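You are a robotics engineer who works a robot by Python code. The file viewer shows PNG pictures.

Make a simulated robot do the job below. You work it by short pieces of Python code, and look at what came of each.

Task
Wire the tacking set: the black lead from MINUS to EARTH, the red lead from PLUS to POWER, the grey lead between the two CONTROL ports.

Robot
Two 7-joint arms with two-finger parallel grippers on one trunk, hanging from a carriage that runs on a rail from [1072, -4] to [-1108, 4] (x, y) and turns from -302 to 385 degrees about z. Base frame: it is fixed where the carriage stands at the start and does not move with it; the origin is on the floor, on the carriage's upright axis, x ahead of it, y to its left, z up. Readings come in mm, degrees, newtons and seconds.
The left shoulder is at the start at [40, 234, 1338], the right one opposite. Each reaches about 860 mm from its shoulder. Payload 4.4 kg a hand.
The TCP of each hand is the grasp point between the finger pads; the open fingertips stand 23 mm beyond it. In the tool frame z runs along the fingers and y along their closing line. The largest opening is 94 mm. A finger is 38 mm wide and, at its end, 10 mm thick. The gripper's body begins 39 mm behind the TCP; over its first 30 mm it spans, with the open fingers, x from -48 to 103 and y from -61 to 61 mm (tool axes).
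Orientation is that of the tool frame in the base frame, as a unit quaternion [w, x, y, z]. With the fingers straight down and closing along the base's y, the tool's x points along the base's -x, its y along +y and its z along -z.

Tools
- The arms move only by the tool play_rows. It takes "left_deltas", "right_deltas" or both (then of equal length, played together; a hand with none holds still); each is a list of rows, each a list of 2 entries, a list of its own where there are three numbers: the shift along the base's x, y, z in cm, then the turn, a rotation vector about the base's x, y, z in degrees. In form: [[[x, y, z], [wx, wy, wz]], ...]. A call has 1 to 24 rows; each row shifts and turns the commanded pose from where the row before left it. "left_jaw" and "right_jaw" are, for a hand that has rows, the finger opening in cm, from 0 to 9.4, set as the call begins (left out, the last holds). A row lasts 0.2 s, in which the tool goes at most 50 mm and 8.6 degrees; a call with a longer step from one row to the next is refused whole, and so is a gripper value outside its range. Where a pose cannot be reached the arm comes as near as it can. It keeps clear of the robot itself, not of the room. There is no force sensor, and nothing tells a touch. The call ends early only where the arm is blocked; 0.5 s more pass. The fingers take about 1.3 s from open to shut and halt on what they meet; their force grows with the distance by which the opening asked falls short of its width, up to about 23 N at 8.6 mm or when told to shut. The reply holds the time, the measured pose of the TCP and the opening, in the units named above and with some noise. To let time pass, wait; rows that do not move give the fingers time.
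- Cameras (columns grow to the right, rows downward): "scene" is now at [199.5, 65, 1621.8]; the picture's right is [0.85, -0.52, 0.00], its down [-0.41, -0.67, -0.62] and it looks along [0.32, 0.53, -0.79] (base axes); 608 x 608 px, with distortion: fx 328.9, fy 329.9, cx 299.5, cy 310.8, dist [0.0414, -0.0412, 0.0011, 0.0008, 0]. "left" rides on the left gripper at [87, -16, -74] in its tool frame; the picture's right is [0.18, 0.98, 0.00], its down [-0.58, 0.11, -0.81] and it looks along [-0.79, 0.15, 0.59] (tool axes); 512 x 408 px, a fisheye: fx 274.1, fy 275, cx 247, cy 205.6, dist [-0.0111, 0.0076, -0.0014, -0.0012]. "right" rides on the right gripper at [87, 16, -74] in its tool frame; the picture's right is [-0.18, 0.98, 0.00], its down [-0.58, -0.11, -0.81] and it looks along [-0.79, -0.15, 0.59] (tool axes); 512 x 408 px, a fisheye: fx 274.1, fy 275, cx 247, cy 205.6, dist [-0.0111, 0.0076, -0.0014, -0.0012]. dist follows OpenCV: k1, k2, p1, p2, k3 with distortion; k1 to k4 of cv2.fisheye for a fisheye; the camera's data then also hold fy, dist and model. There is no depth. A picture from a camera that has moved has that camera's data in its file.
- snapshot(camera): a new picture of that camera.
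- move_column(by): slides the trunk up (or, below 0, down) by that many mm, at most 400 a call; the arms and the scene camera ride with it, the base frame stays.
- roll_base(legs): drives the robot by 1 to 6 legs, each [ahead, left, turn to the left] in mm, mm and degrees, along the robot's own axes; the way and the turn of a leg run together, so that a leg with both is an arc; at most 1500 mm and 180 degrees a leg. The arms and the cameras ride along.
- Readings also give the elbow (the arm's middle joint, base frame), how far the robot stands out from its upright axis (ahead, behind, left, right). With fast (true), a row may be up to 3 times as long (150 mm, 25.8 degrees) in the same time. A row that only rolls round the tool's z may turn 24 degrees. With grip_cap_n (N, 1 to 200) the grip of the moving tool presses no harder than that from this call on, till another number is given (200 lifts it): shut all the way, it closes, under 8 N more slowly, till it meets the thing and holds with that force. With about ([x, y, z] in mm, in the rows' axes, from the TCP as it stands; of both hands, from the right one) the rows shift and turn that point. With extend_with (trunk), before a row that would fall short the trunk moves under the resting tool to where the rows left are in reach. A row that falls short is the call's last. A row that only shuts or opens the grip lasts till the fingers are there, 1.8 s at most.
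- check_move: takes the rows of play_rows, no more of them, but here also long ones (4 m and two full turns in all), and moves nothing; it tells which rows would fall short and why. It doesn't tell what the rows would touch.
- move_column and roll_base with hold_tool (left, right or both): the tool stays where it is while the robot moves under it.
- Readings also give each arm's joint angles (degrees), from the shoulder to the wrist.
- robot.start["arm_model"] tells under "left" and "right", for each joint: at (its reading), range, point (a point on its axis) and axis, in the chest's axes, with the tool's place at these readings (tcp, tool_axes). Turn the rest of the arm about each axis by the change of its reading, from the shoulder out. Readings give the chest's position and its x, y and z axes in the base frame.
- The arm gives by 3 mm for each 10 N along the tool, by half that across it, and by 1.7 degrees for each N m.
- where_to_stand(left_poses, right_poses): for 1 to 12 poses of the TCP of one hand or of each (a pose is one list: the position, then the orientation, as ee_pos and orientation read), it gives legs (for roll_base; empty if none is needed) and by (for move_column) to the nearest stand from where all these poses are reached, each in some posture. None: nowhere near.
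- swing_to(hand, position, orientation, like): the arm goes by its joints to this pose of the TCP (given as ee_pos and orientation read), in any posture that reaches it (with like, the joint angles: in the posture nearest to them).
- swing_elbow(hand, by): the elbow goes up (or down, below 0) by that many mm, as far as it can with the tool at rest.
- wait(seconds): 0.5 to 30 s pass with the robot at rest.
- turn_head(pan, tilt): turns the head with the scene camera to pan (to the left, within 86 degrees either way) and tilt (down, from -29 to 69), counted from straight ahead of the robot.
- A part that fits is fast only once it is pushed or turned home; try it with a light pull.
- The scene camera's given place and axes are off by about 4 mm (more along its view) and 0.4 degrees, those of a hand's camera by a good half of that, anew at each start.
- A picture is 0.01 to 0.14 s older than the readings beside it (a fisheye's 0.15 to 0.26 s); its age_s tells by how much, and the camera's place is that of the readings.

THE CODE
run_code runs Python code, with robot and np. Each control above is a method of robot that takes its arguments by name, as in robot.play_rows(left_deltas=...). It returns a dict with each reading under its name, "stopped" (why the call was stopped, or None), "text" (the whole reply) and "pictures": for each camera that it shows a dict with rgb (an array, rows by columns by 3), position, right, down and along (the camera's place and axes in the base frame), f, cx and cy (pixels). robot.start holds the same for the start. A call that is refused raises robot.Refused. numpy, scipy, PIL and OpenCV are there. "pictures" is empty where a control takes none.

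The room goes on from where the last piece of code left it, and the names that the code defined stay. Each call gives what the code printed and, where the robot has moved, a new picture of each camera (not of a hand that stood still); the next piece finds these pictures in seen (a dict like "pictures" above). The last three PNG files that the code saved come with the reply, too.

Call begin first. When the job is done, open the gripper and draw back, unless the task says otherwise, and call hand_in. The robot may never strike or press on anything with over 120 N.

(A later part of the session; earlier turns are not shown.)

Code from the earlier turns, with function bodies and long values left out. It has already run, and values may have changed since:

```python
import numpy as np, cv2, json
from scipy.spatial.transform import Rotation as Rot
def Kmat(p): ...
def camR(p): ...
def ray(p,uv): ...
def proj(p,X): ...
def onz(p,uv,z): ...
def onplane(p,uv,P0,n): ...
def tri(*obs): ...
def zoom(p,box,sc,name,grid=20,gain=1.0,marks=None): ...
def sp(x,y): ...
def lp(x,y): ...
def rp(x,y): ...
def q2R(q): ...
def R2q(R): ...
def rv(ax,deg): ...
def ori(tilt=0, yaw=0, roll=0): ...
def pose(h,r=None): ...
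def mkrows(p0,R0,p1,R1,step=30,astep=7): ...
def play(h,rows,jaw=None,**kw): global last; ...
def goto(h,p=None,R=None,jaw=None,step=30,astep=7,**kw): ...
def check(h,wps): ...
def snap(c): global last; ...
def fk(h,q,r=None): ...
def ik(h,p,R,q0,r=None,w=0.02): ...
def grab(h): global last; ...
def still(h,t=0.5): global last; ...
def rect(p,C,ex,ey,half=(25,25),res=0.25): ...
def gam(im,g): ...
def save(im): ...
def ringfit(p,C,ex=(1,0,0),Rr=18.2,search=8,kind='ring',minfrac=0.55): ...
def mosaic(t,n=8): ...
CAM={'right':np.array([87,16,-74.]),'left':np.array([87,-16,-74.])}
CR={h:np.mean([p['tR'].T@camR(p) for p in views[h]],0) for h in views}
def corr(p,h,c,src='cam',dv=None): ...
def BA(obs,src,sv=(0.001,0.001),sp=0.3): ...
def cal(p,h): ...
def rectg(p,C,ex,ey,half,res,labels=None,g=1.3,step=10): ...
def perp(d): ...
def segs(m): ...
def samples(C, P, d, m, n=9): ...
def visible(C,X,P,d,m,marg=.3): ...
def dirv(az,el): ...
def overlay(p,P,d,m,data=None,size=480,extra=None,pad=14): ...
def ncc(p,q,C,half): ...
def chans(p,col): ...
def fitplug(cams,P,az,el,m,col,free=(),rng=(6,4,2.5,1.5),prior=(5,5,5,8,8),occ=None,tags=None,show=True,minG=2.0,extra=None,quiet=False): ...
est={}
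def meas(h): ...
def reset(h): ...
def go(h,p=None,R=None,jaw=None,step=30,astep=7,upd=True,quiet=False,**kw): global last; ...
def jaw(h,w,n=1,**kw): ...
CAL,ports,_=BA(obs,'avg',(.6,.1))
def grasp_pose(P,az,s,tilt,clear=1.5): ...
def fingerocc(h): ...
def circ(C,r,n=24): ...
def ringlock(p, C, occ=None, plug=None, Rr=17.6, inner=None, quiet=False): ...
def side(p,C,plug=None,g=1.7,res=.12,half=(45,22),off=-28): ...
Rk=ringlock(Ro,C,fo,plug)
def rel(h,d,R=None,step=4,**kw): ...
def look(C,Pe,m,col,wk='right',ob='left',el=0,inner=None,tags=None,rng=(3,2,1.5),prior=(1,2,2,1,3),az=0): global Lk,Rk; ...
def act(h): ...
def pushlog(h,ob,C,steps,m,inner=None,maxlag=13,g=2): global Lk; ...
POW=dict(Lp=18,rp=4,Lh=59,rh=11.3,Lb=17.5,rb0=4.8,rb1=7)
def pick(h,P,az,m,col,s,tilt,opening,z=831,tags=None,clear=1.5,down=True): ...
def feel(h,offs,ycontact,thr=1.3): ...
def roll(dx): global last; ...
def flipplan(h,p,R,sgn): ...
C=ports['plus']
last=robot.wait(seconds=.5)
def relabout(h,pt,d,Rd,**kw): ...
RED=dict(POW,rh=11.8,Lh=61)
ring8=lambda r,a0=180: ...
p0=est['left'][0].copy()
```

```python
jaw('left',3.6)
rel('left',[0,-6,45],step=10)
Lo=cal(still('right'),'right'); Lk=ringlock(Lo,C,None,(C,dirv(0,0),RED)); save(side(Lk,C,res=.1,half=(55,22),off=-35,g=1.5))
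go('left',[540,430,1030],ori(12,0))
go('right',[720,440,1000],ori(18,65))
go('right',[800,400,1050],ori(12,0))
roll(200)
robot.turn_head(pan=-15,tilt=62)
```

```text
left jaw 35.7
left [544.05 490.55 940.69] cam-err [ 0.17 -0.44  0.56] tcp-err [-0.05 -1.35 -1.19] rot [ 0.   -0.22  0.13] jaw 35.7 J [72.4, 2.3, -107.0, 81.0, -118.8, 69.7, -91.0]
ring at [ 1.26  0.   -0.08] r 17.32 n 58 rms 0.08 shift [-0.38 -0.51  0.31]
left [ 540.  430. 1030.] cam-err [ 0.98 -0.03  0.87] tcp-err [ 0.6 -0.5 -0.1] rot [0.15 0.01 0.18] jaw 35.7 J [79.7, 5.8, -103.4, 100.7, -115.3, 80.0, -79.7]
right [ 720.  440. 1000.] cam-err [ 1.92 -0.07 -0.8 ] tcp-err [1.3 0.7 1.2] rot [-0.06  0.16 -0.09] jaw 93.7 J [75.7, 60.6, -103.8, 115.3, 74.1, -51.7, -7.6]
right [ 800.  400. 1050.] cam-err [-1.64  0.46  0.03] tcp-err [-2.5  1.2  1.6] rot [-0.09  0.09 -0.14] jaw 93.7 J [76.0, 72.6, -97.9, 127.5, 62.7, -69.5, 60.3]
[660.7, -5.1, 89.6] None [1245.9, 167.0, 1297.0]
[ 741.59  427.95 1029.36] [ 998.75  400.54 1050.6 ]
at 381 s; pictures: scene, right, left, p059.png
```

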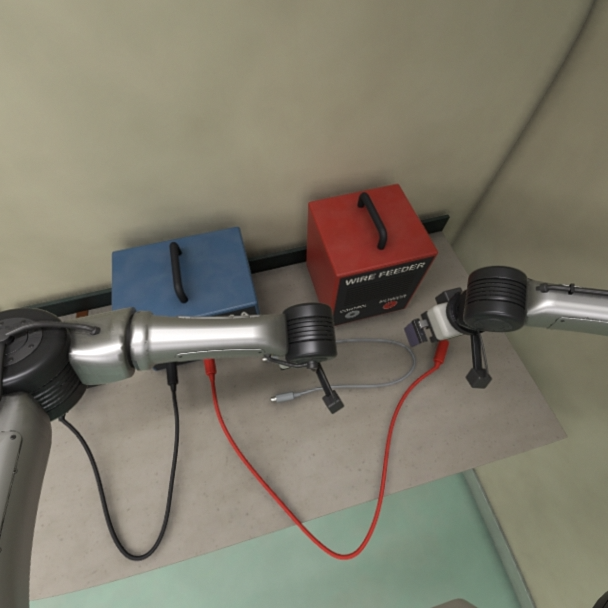

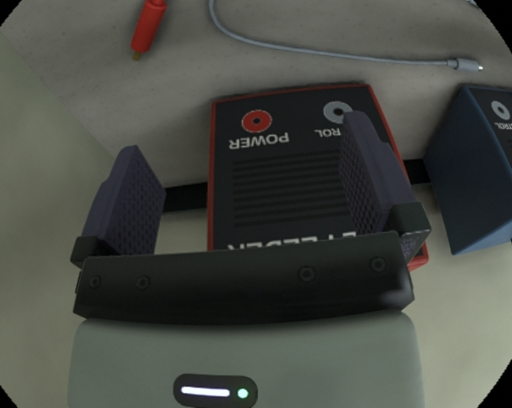

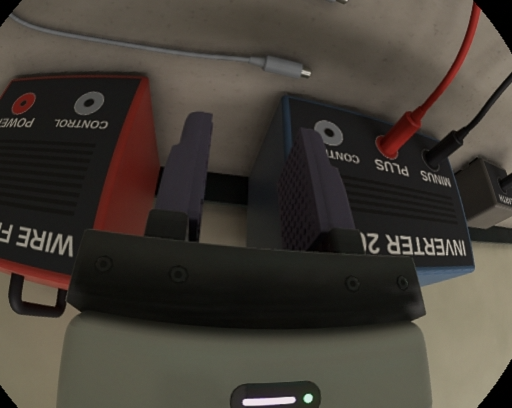

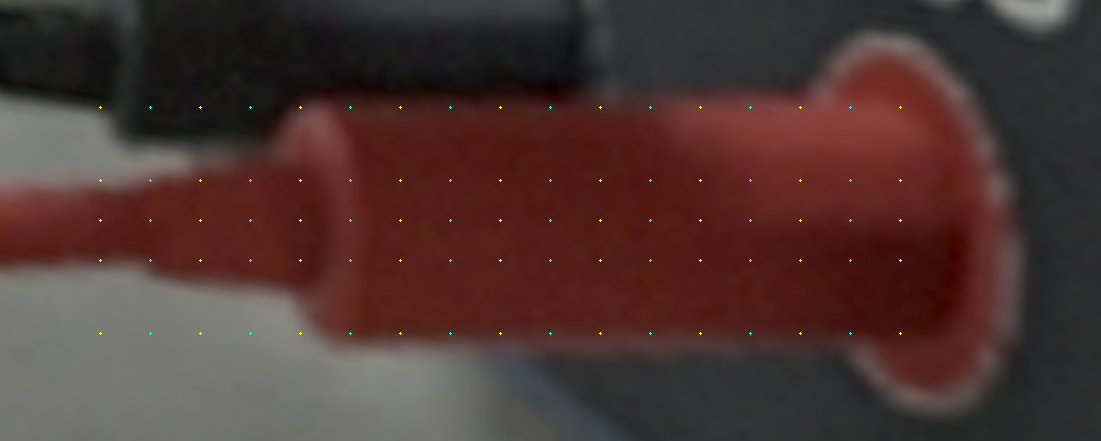

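```python
Q1=cal(still('right'),'right'); Sc=grab('scene')
save(np.hstack([rectg(p,[1070,410,831],[1,0,0],[0,-1,0],(80,80),.3) for p in (Q1,Sc)]))
```

```text
at 381 s; pictures: scene, p060.png
```

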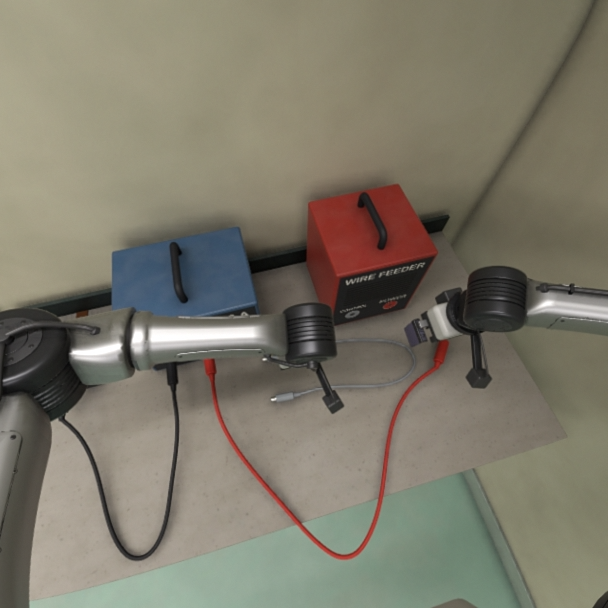

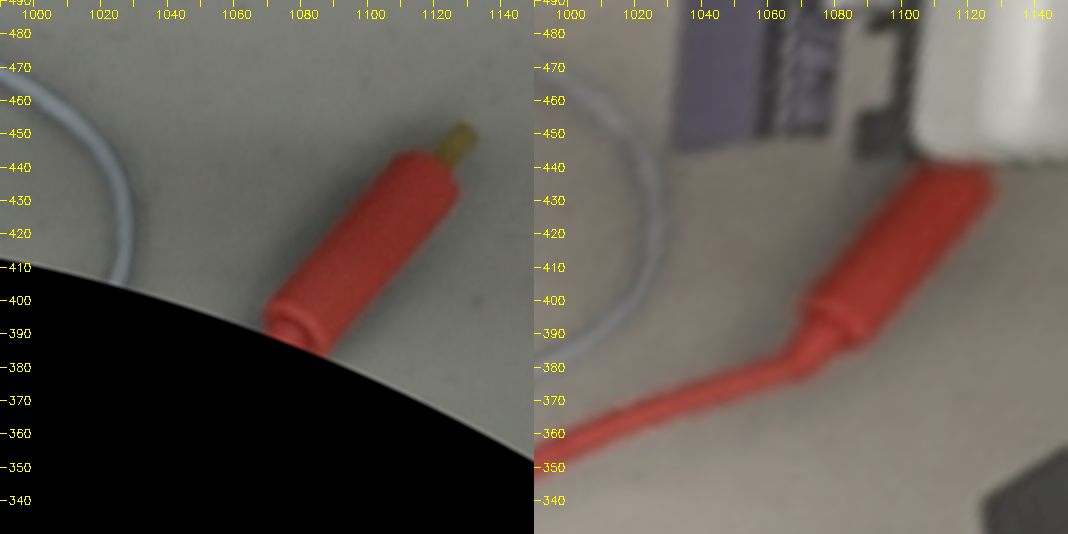

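```python
RED=dict(POW,rh=11.7,Lh=59)
gp,gR=grasp_pose([1117,435,831],-40,47,12)
check('right',[(gp+[0,0,70],gR),(gp,gR),([1005,460,900],ori(12,0)),([1005,508,897],ori(12,0))])
q=np.array(last['right_joint angles'])
for p,R in [(gp+[0,0,70],gR),(gp,gR),([1005,500,897],ori(12,0))]:
    q,e=ik('right',np.array(p),R,q); print(q,e,fk('right',q)[2][3])
b=pick('right',[1117,435,831],-40,RED,'red',47,12,3.6); print(last['right_elbow'])
```

```text
every row is in reach
[  61.18   70.83 -100.56  109.53   51.56  -58.62   93.58] 0.008607247338931699 [1241.42  165.02 1256.88]
[  55.01   64.66 -102.23   99.91   47.16  -51.39   96.16] 0.0020247957052861136 [1223.3   184.86 1222.04]
[  66.44   54.08 -103.61   94.09   60.42  -51.39   52.89] 0.013831417735198394 [1183.79  255.94 1230.8 ]
right [1086.79  399.    917.95] cam-err [ 0.41 -2.17  0.73] tcp-err [-0.09 -1.1   1.15] rot [ 0.02  0.34 -0.06] jaw 36.0 J [60.0, 71.0, -99.1, 109.7, 51.6, -58.7, 93.3]
right [1086.79  399.    879.95] cam-err [-0.11 -0.83 -0.56] tcp-err [-0.29 -0.9  -0.35] rot [-0.08 -0.21 -0.04] jaw 36.0 J [58.0, 67.4, -102.1, 104.4, 48.7, -54.7, 95.4]
P [1117.1   433.92  830.83] az -41.2 el 0.3 tip [1128.95  447.47  830.92] {} sd [0.24 0.24 0.23 0.12 0.26] n [47, 44] cost/n 1.72
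[1232.4, 178.5, 1239.1]
at 385 s; pictures: scene, right, p061.png
```

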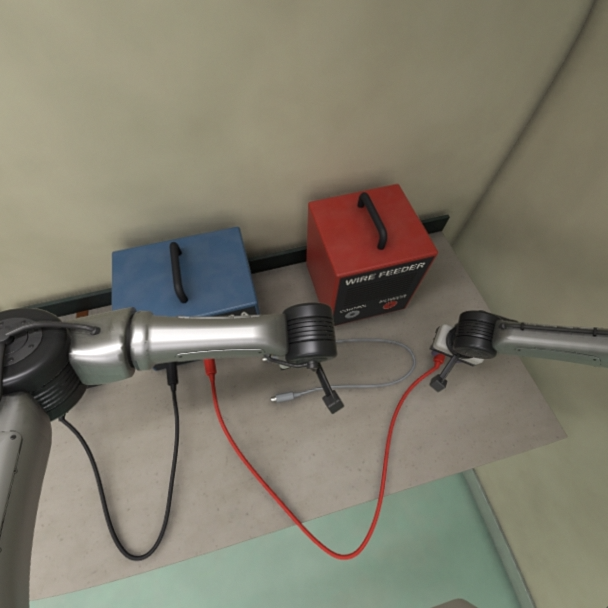

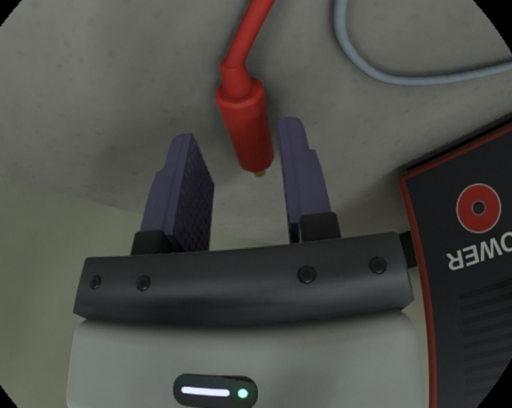

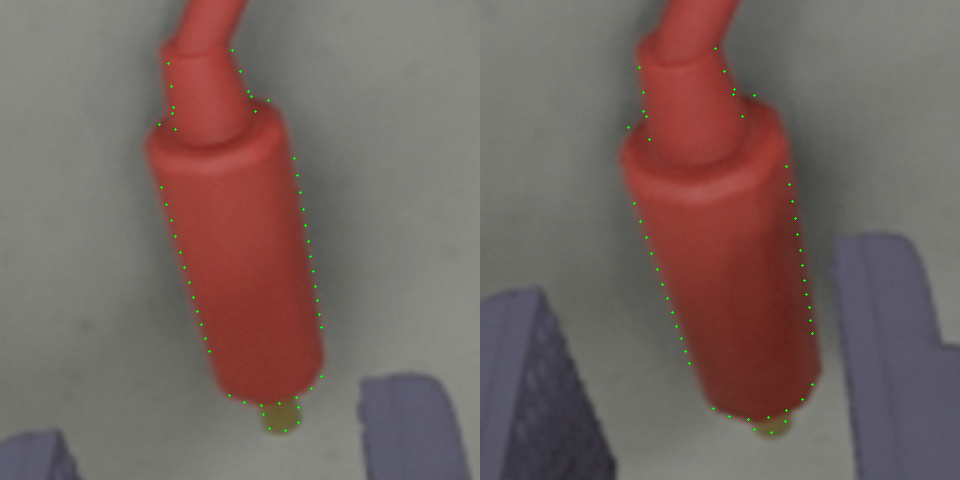

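```python
gp,gR=grasp_pose([1117.1,434.3,831],-41,47,12)
go('right',gp,gR,step=8)
jaw('right',0,grip_cap_n=200)
go('right',gp+[0,0,60],gR,step=10)
ports['power']=np.array([1005.3,546.3,880.4]); ports['ctl2']=np.array([905.4,546.6,880.4])
C=ports['power']
go('right',[C[0],458,896.3],ori(12,0),step=10,astep=4)
check('left',[([830,440,980],ori(18,-55)),([870,462,905],ori(22,-68))])
q=np.array(last['left_joint angles'])
for p,R in [([830,440,980],ori(18,-55)),([870,462,905],ori(22,-68))]:
    q,e=ik('left',np.array(p),R,q); print(q,e,fk('left',q)[2][3])
```

```text
right [1086.27  398.83  847.95] cam-err [ 1.78 -0.46 -0.72] tcp-err [ 1.33 -1.23 -0.95] rot [ 0.1   0.21 -0.05] jaw 36.0 J [54.7, 64.5, -101.9, 99.7, 47.3, -51.5, 97.1]
right jaw 22.9
right [1086.27  398.83  907.95] cam-err [-0.88 -1.26  0.86] tcp-err [-0.97 -0.63 -0.25] rot [ 0.05  0.12 -0.09] jaw 22.8 J [61.1, 69.9, -101.7, 108.3, 51.1, -57.7, 95.2]
right [1005.3  458.   896.3] cam-err [-0.33 -2.03 -0.32] tcp-err [ 0.  -0.8  0.2] rot [0.17 0.04 0.11] jaw 22.8 J [65.9, 58.3, -105.6, 102.1, 54.9, -51.6, 58.7]
every row is in reach
[  77.89   -3.18 -109.24   86.42 -114.85   57.62 -135.29] 0.014253209823664622 [ 481.71  401.55 1245.35]
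[  68.98   -9.82 -111.41   66.53 -111.38   45.35 -159.99] 0.010791676111404554 [ 523.91  375.21 1192.34]
at 392 s; pictures: scene, right
```

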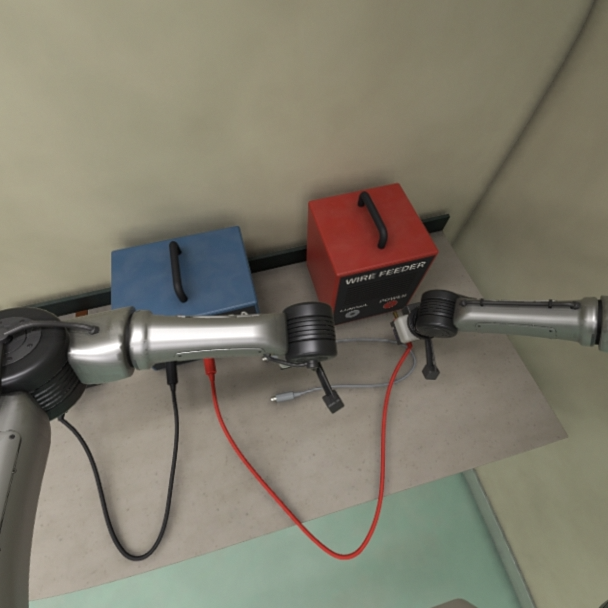

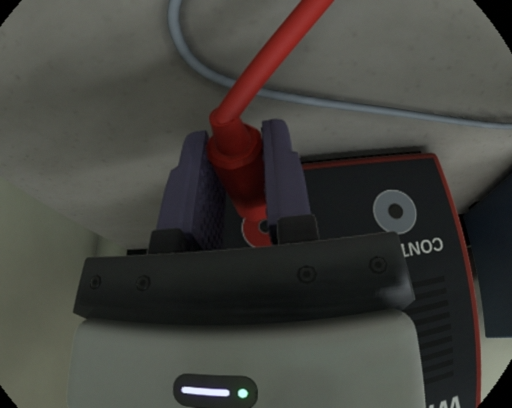

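```python
go('left',[830,440,980],ori(18,-55),jaw=9.4)
go('left',[870,462,905],ori(22,-68),step=20)
reset('right')
Pe=est['right'][0]+[0.5,48,-16]
f=look(C,Pe,RED,'red',wk='right',ob='left')
print(est['right'][0],Rot.from_matrix(est['right'][1]@ori(12).T).as_rotvec(degrees=True))
```

```text
left [830. 440. 980.] cam-err [-0.86  0.95  0.96] tcp-err [-1.3  0.5 -0.2] rot [0.11 0.14 0.07] jaw 93.8 J [78.2, -3.3, -109.6, 86.2, -114.6, 57.4, -135.2]
left [870. 462. 905.] cam-err [-1.   -0.63 -0.7 ] tcp-err [ 0.  -1.  -0.6] rot [ 0.03 -0.18 -0.3 ] jaw 93.8 J [69.4, -10.1, -112.2, 66.3, -110.5, 44.5, -160.2]
ring at [ 0.85  0.   -1.55] r 17.66 n 83 rms 0.07 shift [0.02 0.53 1.32]
ring at [-0.51  0.   -0.  ] r 17.62 n 23 rms 0.04 shift [ 0.51 -0.04  0.02]
P [1007.31  503.17  880.94] az 0.1 el 0.3 tip [1007.29  521.16  881.04] {} sd [0.2  0.19 0.13 0.21 0.29] n [24, 13] cost/n 0.61
tip - port [  1.99 -25.14   0.64]  face - port [  2.01 -43.13   0.54]
[1005.71  457.23  895.65] [0.24 0.05 0.15]
at 396 s; pictures: scene, left, p062.png
```

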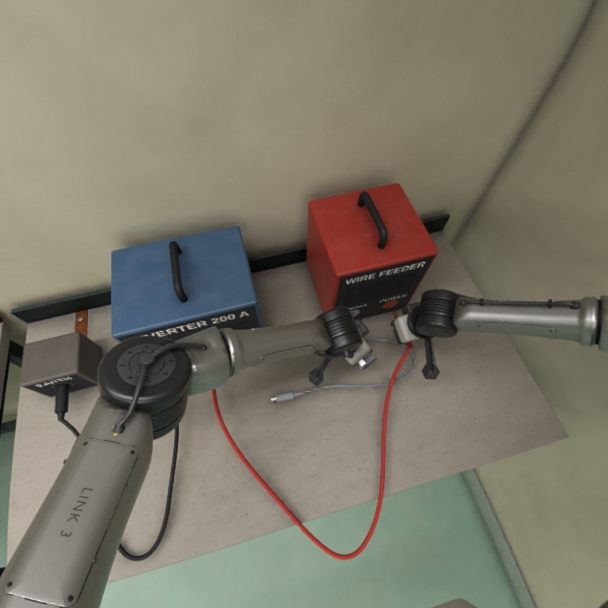

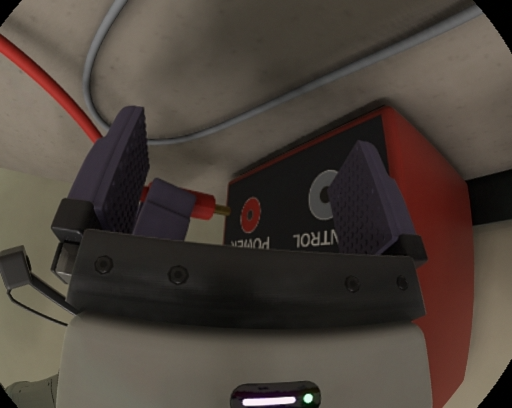

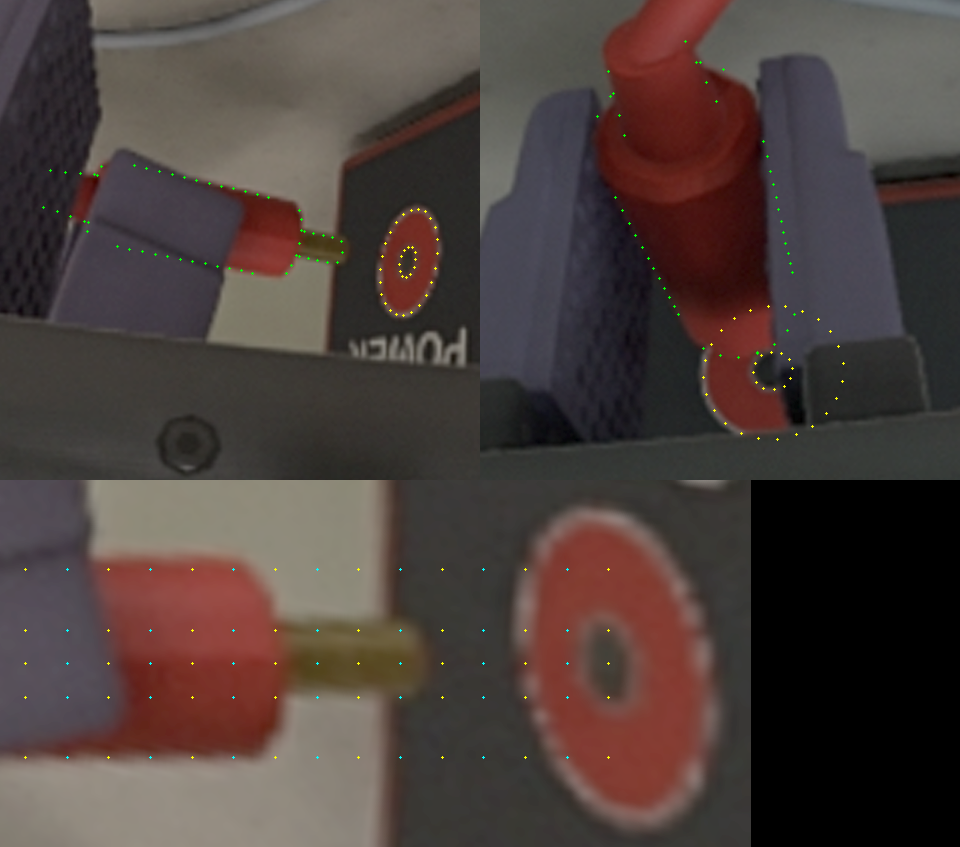

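```python
dd=np.array([-1.9,21,-0.6]); rel('right',dd)
f=look(C,f[0]+dd,RED,'red',wk='right',ob='left')
def tcplock(h): return Rk['position']-camR(Rk)@CR[h].T@(CAM[h]+CAL[h][:3])
print('locked tcp - port',tcplock('right')-C)
save(zoom(Rk,(200,110,300,250),7,None,gain=1.6,marks=proj(Rk,np.vstack([f[0]+circ([0,0,0],11.7,36),f[0]+circ([0,-58,0],11.7,36),circ(C,17.6,36)]))))
```

```text
right [1003.81  478.23  895.05] cam-err [0.16 0.48 0.07] tcp-err [ 0.49  0.37 -0.15] rot [-0.01 -0.09 -0.12] jaw 22.8 J [66.3, 56.1, -104.8, 98.3, 57.5, -51.4, 56.2]
ring at [ 1.37  0.   -1.19] r 17.67 n 75 rms 0.07 shift [-0.21  0.71  0.88]
ring at [ 0.   0.  -0.7] r 17.61 n 21 rms 0.03 shift [0.03 0.24 0.61]
P [1005.2   524.73  881.  ] az -0.1 el 0.1 tip [1005.23  542.73  881.04] {} sd [0.24 0.21 0.16 0.22 0.19] n [26, 12] cost/n 0.55
tip - port [-0.07 -3.57  0.64]  face - port [ -0.1  -21.57   0.6 ]
locked tcp - port [ -1.37 -67.51  15.03]
at 398 s; pictures: scene, right, p063.png, p064.png
```

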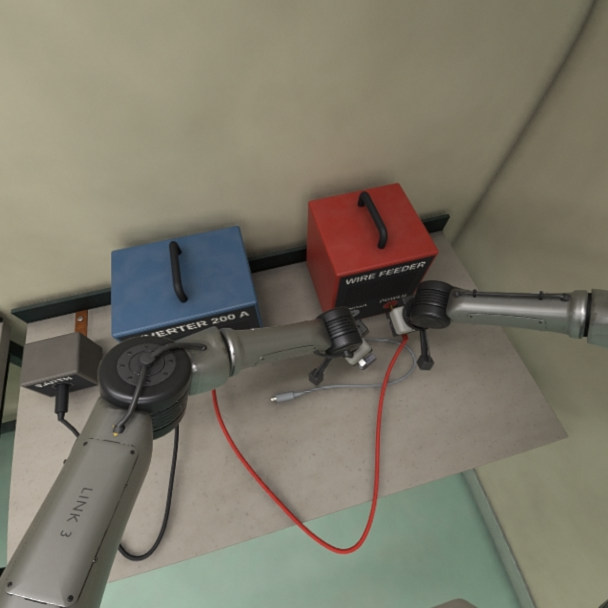

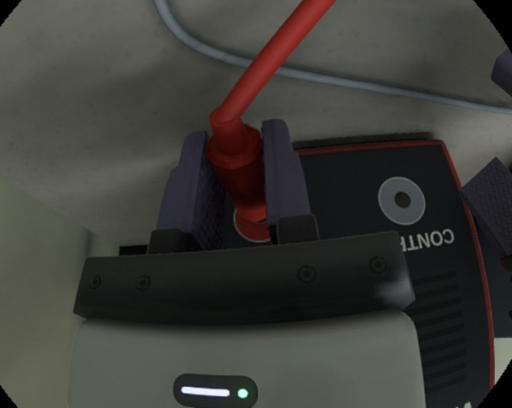

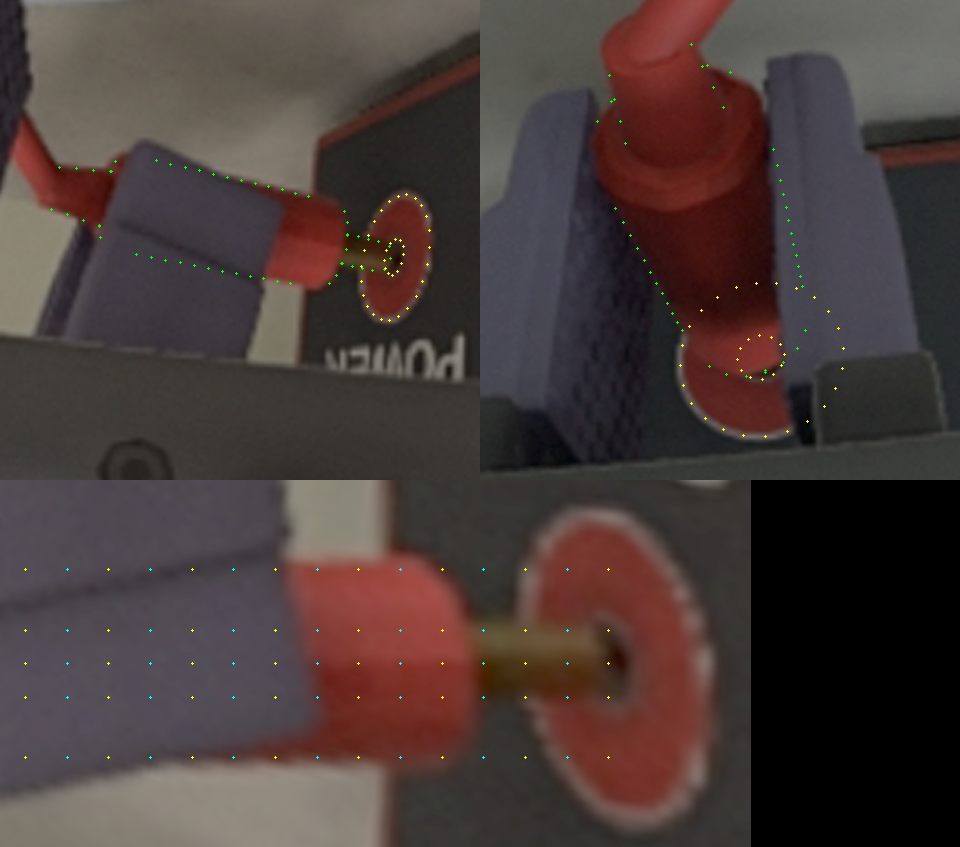

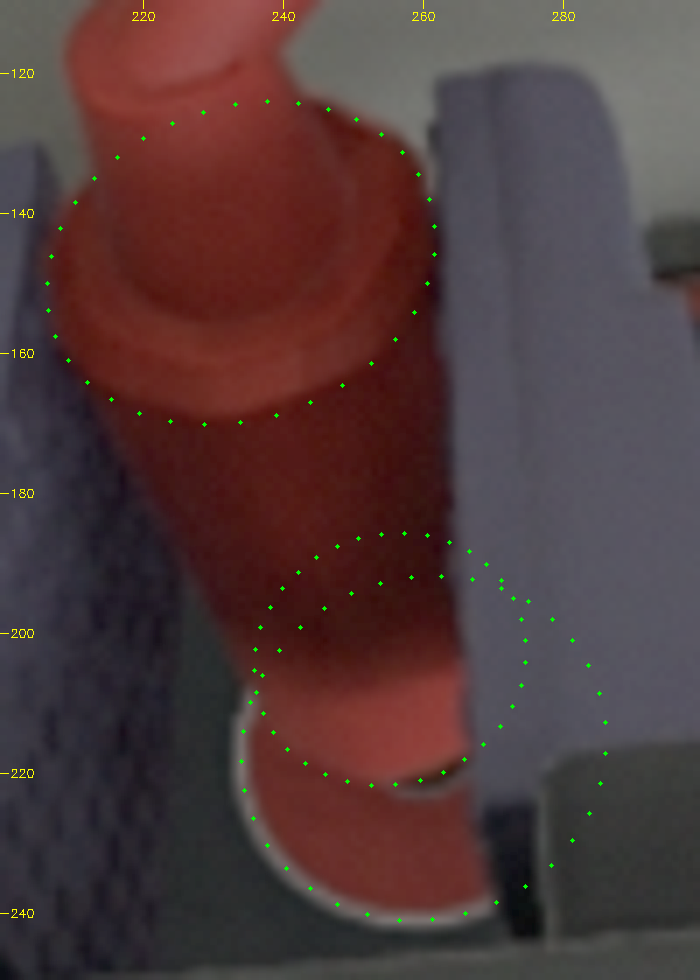

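```python
y0=est['right'][0][1]
rel('right',[0,0,-0.6],quiet=True)
pushlog('right','left',C,[6.8],RED,g=1.5)
print('expected contact',y0+0.4+3.2)
```

```text
cmd y 485.0 act [1003.97  482.72  892.94] lag [-0.16  2.31  1.51] chest [662.4, -3.9, 1333.9] jaw 22.8 ringshift [-0.13  0.23  0.07]
expected contact 481.83182504318125
at 400 s; pictures: scene, right, p065.png
```

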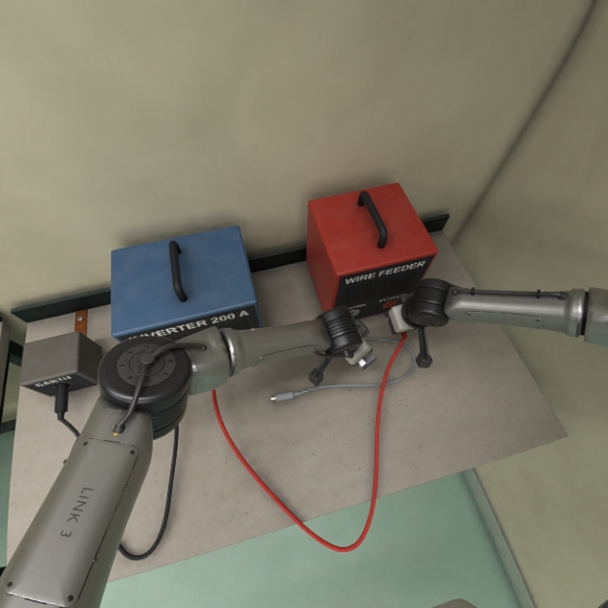

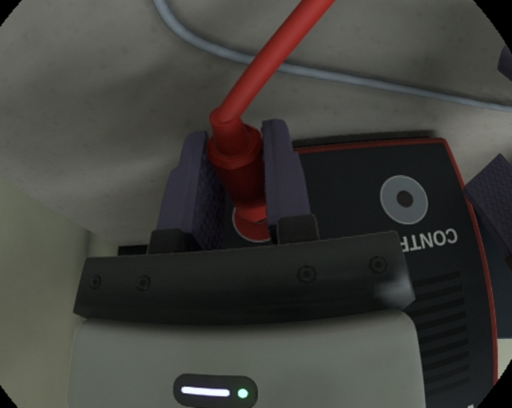

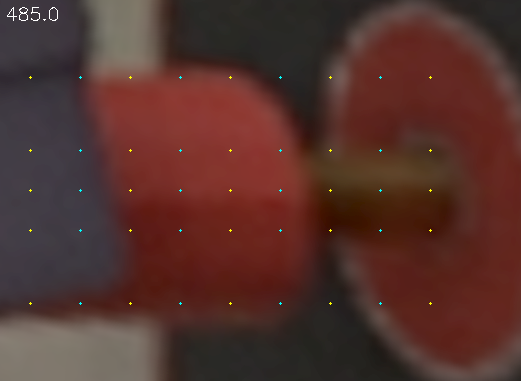

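```python
r=feel('right',[(0,.8),(0,1.5),(1,1.3),(-1,1.3),(-1.4,.5),(1.4,.5),(0,0)],482.5,1.7); print(r)
pushlog('right','left',C,[0.01],RED,g=1.5)
```

```text
(0, 0.8) act [1004.23  482.95  895.39] lag [-0.42  2.08 -0.14]
(0, 1.5) act [1004.11  482.63  895.36] lag [-0.3   2.4   0.59]
(1, 1.3) act [1004.68  486.25  894.96] lag [ 0.14 -1.22  0.79]
True
cmd y 485.0 act [1004.66  486.25  894.96] lag [ 0.15 -1.21  0.79] chest [662.4, -2.9, 1333.9] jaw 22.8 ringshift [0.05 0.36 1.05]
at 403 s; pictures: scene, right, p066.png
```

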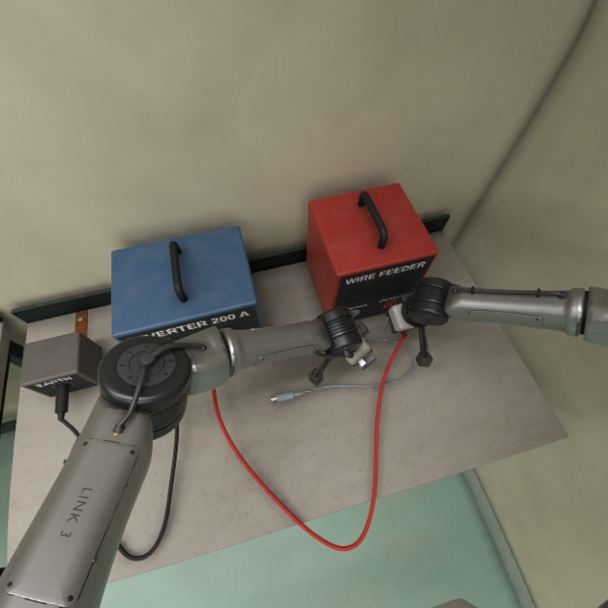

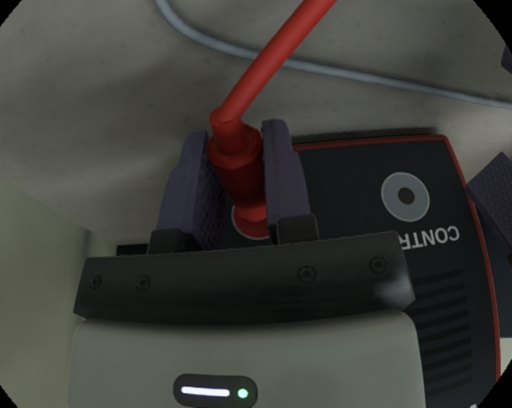

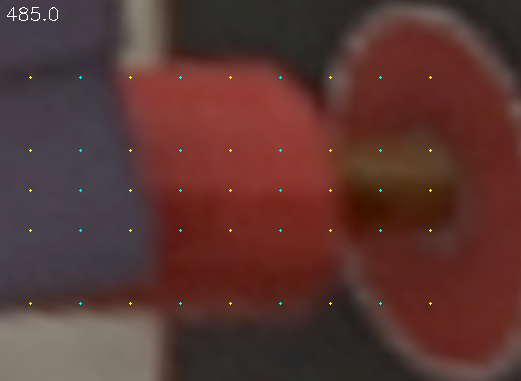

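```python
rel('right',[-0.3,0,-0.5],quiet=True)
pushlog('right','left',C,[8,6,4,2.2,2],RED,maxlag=11,g=1.5)
```

```text
cmd y 493.0 act [1004.5   490.96  895.1 ] lag [0.01 2.08 0.15] chest [662.5, -3.4, 1333.9] jaw 22.8 ringshift [-0.25  0.71  0.73]
cmd y 499.0 act [1004.91  494.17  895.36] lag [-0.4   4.87 -0.11] chest [663.3, -5.4, 1334.4] jaw 22.8 ringshift [-0.09  0.41  0.63]
cmd y 503.0 act [1005.15  495.58  895.1 ] lag [-0.63  7.46  0.14] chest [662.2, -4.4, 1333.5] jaw 22.8 ringshift [-0.23  0.56  0.46]
cmd y 505.2 act [1005.    496.28  895.16] lag [-0.48  8.97  0.09] chest [662.2, -4.7, 1333.5] jaw 22.8 ringshift [-0.25  0.52  0.31]
cmd y 507.2 act [1004.41  501.03  895.55] lag [ 0.1   6.21 -0.3 ] chest [662.9, -3.7, 1335.9] jaw 22.8 ringshift [-0.21  0.32 -0.06]
at 410 s; pictures: scene, right, p067.png
```

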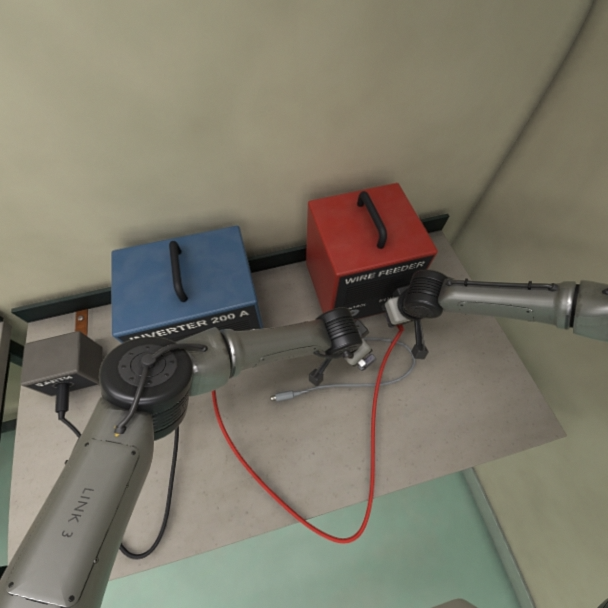

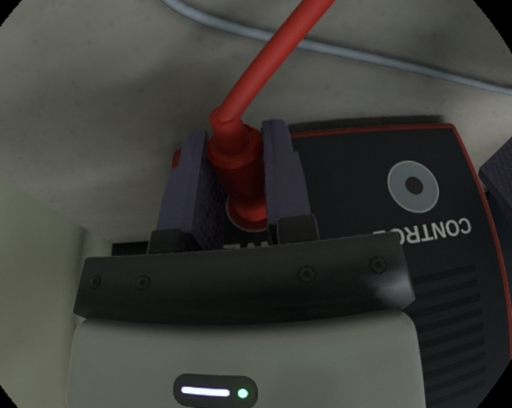

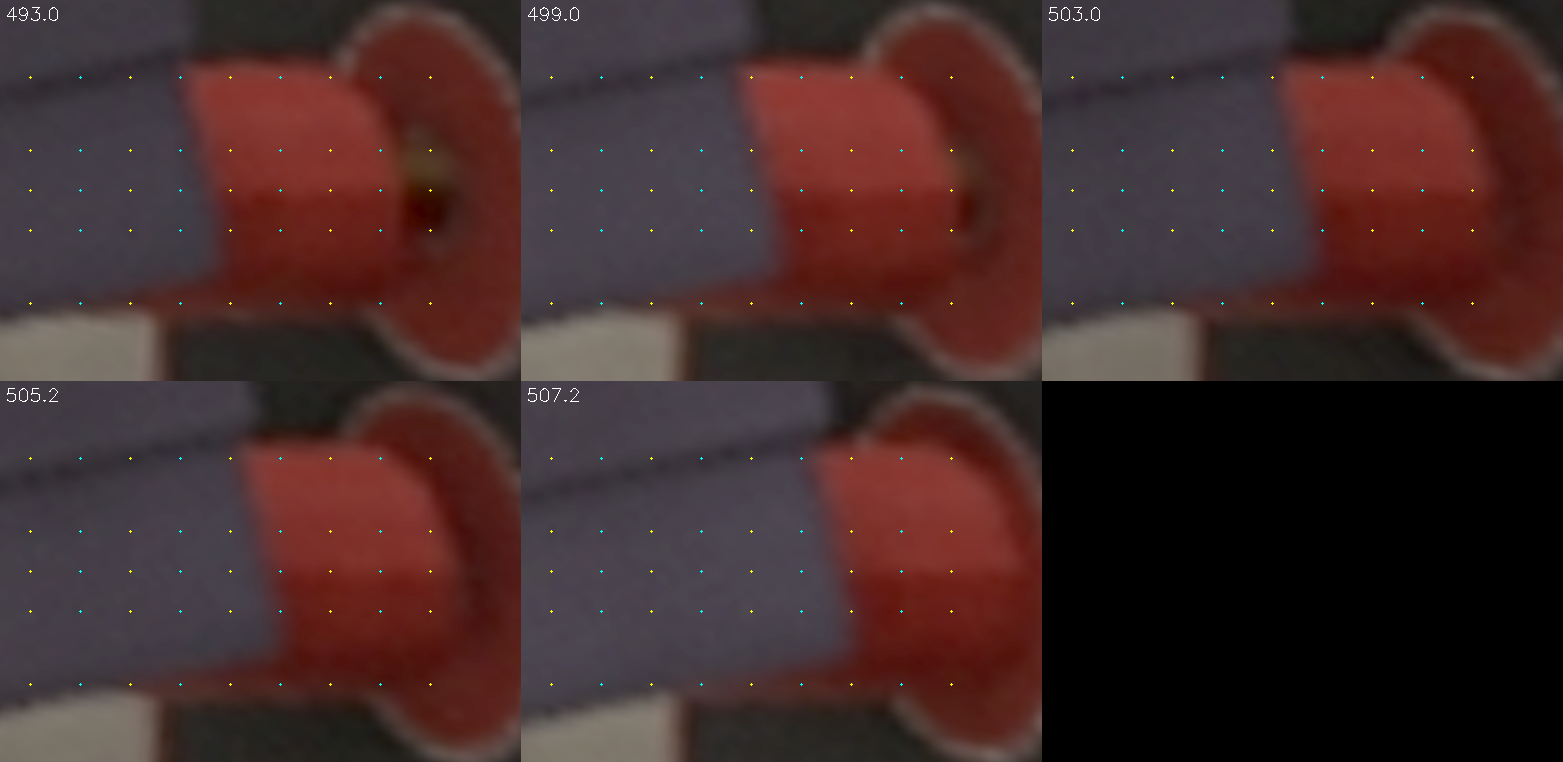

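```python
pushlog('right','left',C,[2,-8,-2.8,2.8],RED,g=1.5)
jaw('right',3.6)
rel('right',[0,-6,45],step=10)
Lo=cal(still('left'),'left'); Lk=ringlock(Lo,C,None,(C,dirv(0,0),RED)); save(side(Lk,C,res=.1,half=(55,22),off=-35,g=1.5))
go('right',[1000,440,1010],ori(12,0))
go('left',[800,430,1000],ori(15,-50))
go('left',[560,380,1050],ori(12,0))
```

```text
cmd y 509.2 act [1004.37  501.03  895.55] lag [ 0.15  8.21 -0.3 ] chest [662.2, -4.3, 1335.8] jaw 22.8 ringshift [0.17 0.17 1.05]
cmd y 501.2 act [1004.38  501.01  895.41] lag [ 0.13  0.23 -0.16] chest [661.8, -2.0, 1335.9] jaw 22.8 ringshift [-0.11  0.65  1.13]
cmd y 498.4 act [1004.68  500.51  895.42] lag [-0.17 -2.07 -0.17] chest [662.3, -2.7, 1336.3] jaw 22.8 ringshift [-0.1   0.88  1.67]
cmd y 501.2 act [1004.74  500.48  895.36] lag [-0.23  0.76 -0.11] chest [663.2, -1.8, 1336.7] jaw 22.8 ringshift [-0.44  1.33  1.46]
right jaw 36.0
right [1004.51  495.24  940.25] cam-err [ 1.02  0.45 -0.86] tcp-err [0.09 0.16 0.45] rot [-0.13  0.   -0.14] jaw 36.0 J [70.3, 57.2, -102.9, 99.9, 62.0, -55.6, 53.2]
ring at [ 2.53  0.   -2.12] r 17.80 n 59 rms 0.10 shift [-0.39  1.31  1.56]
right [1000.  440. 1010.] cam-err [-0.37  0.09  0.26] tcp-err [0.7 1.5 0. ] rot [0.21 0.03 0.02] jaw 36.0 J [76.6, 66.5, -102.8, 117.5, 61.9, -63.7, 58.4]
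left [ 800.  430. 1000.] cam-err [-0.74 -0.49 -0.2 ] tcp-err [-1.3 -0.4 -0.5] rot [-0.19 -0.1  -0.01] jaw 93.8 J [80.9, 0.3, -109.2, 93.0, -112.8, 61.5, -128.7]
left [ 560.  380. 1050.] cam-err [ 0.22  0.81 -1.08] tcp-err [ 0.3 -0.4 -0.9] rot [ 0.11  0.07 -0.05] jaw 93.8 J [84.4, 34.0, -108.5, 129.4, -119.8, 78.7, -78.9]
at 422 s; pictures: scene, right, left, p068.png, p069.png
```

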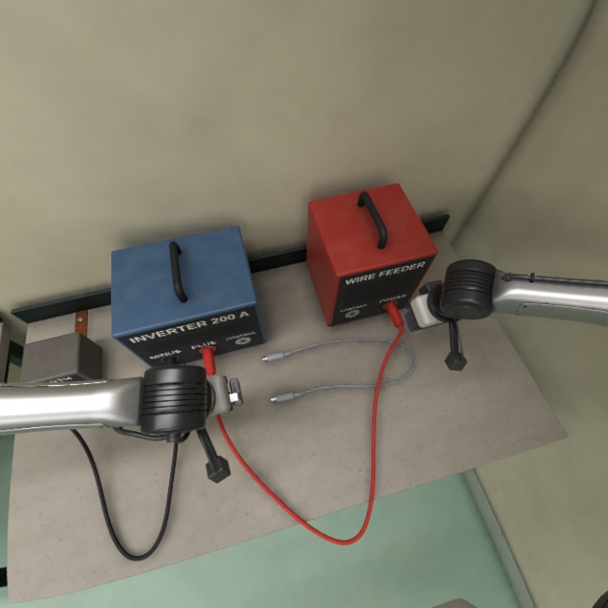

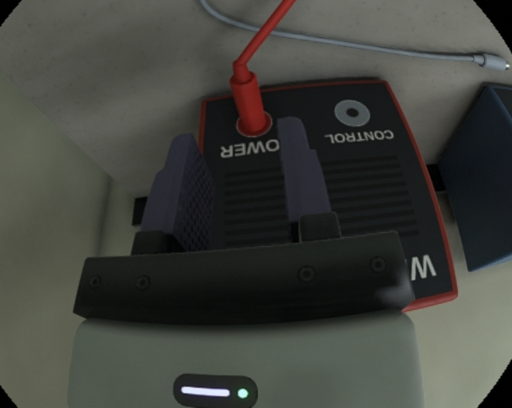

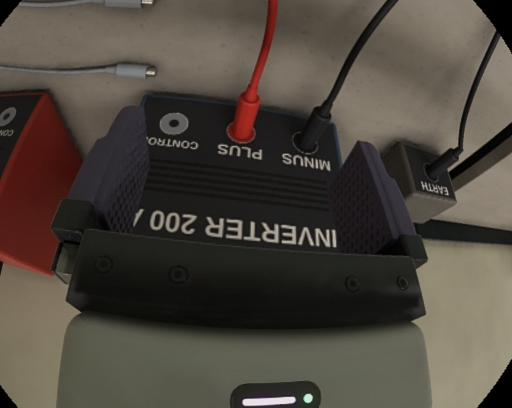

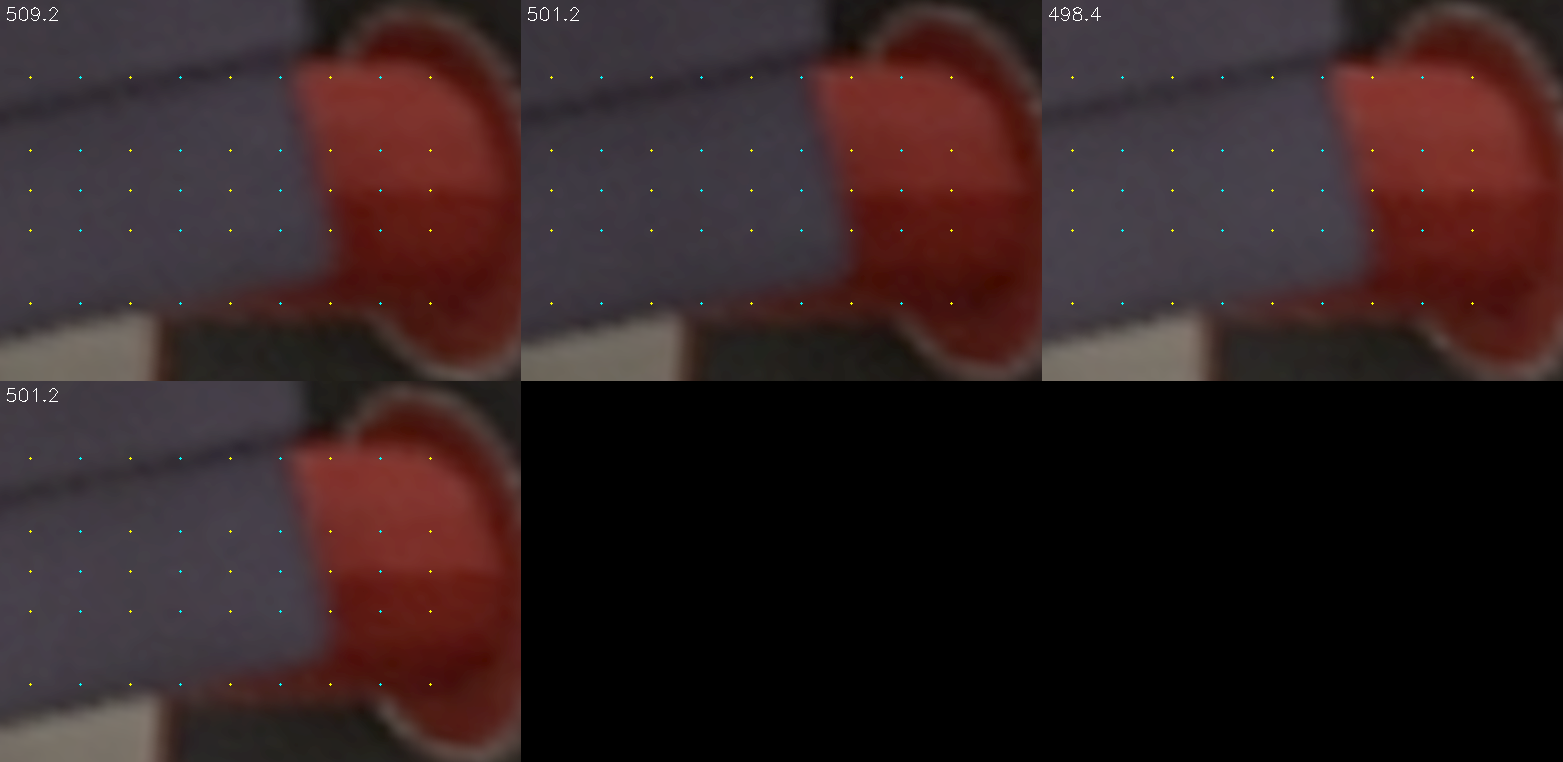

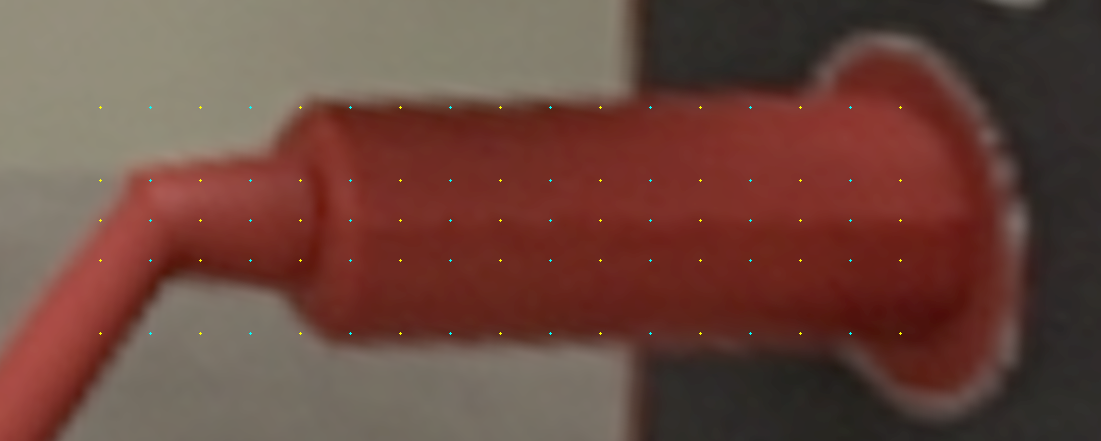

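```python
go('right',[860,380,1000],ori(0,0),jaw=2.0)
check('left',[([660,385,1090],ori(42,-75))])
go('left',[660,385,1090],ori(42,-75))
Lo=cal(still('left'),'left'); tp,tR=est['right'][0],est['right'][1]
save(np.hstack([rectg(Lo,tp+[dx,0,60],[0,1,0],[0,0,-1],(110,100),.3,labels=(0,-60),g=1.6) for dx in (0,-20)]))
print(Lo['position'],tp)
```

```text
right [ 860.  380. 1000.] cam-err [-1.47  1.17  0.06] tcp-err [-0.5  1.2 -1. ] rot [-0.2  -0.21  0.09] jaw 19.8 J [74.0, 48.7, -102.4, 123.7, 67.2, -76.3, 78.5]
every row is in reach
left [ 660.  385. 1090.] cam-err [-0.04  0.28  1.04] tcp-err [-1.1  0.   0.5] rot [-0.12 -0.06  0.09] jaw 93.8 J [91.8, 32.7, -116.3, 128.1, -133.8, 33.1, -137.6]
[ 556.43  339.03 1087.57] [859.52 380.52 999.84]
at 428 s; pictures: scene, right, left, p070.png
```

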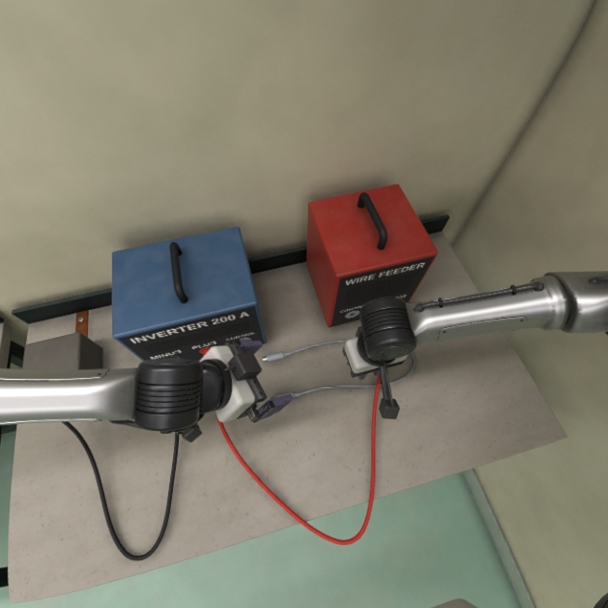

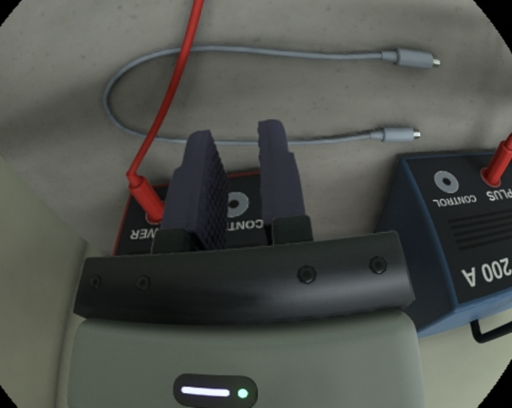

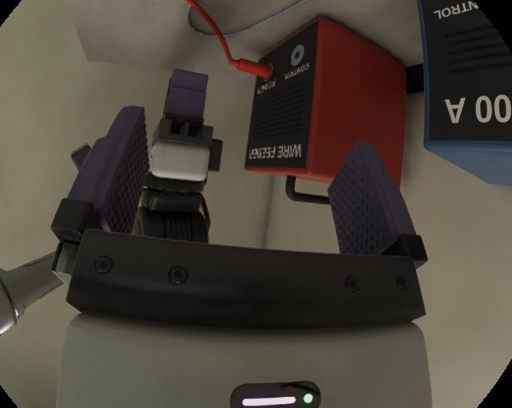

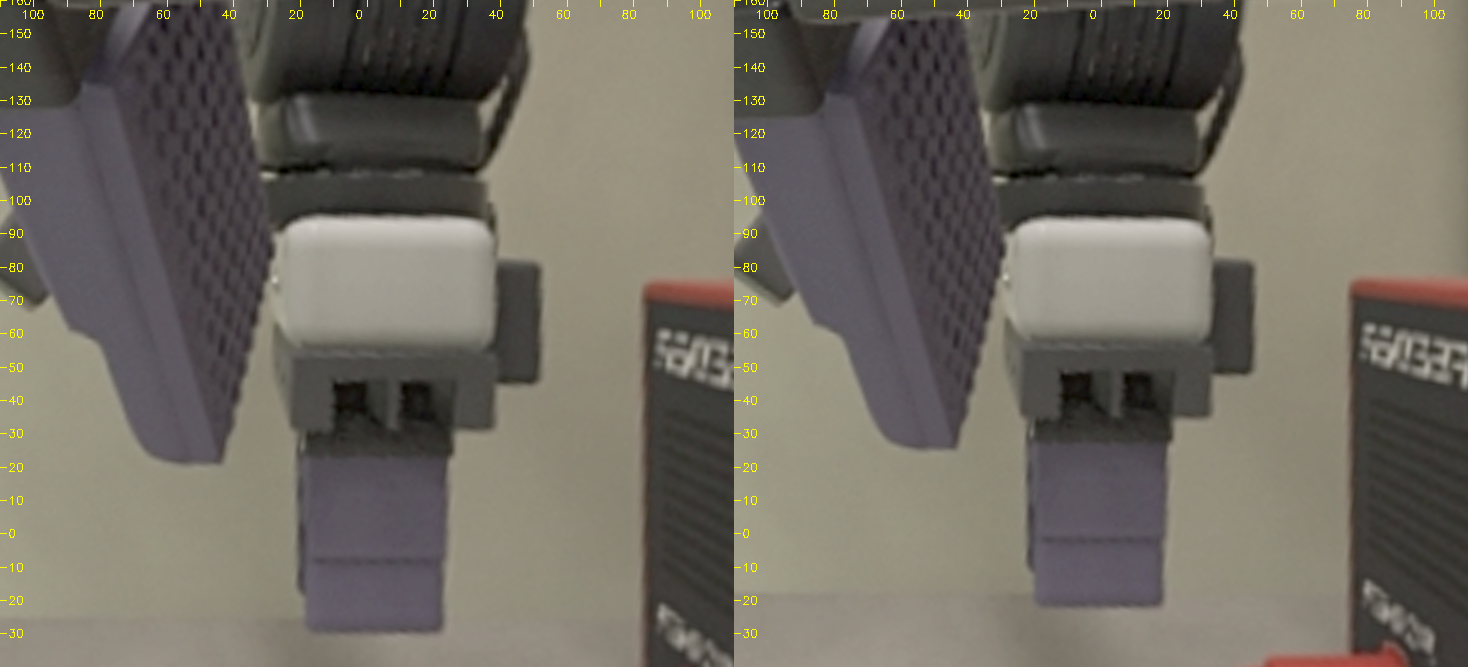

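```python
go('left',[520,380,1060],ori(12,-10))
go('right',[740,420,960],ori(5,20),jaw=9.4)
Q1=cal(still('right'),'right')
go('right',[770,440,950],ori(10,75))
Q2=cal(still('right'),'right')
save(np.hstack([rectg(p,[710,460,829],[1,0,0],[0,-1,0],(70,90),.25) for p in (Q1,Q2)]))
save(rectg(Q1,[680,547.4,880],[1,0,0],[0,0,-1],(70,60),.25))
```

```text
left [ 520.  380. 1060.] cam-err [-0.3  -0.78  1.21] tcp-err [-1.1 -1.8 -0.1] rot [-0.22  0.12 -0.12] jaw 93.8 J [89.6, 41.6, -113.0, 132.8, -118.8, 72.5, -92.5]
right [740. 420. 960.] cam-err [-0.56  0.11 -0.11] tcp-err [0.1 0.8 0.9] rot [-0.14 -0.14 -0.36] jaw 94.0 J [71.4, 28.7, -104.1, 109.9, 61.4, -73.0, 67.7]
right [770. 440. 950.] cam-err [ 0.71 -1.1   0.68] tcp-err [ 0.1 -0.6 -0.3] rot [ 0.   -0.16  0.04] jaw 94.0 J [76.7, 33.4, -111.8, 106.9, 68.2, -56.5, 5.2]
at 435 s; pictures: scene, right, left, p071.png, p072.png
```

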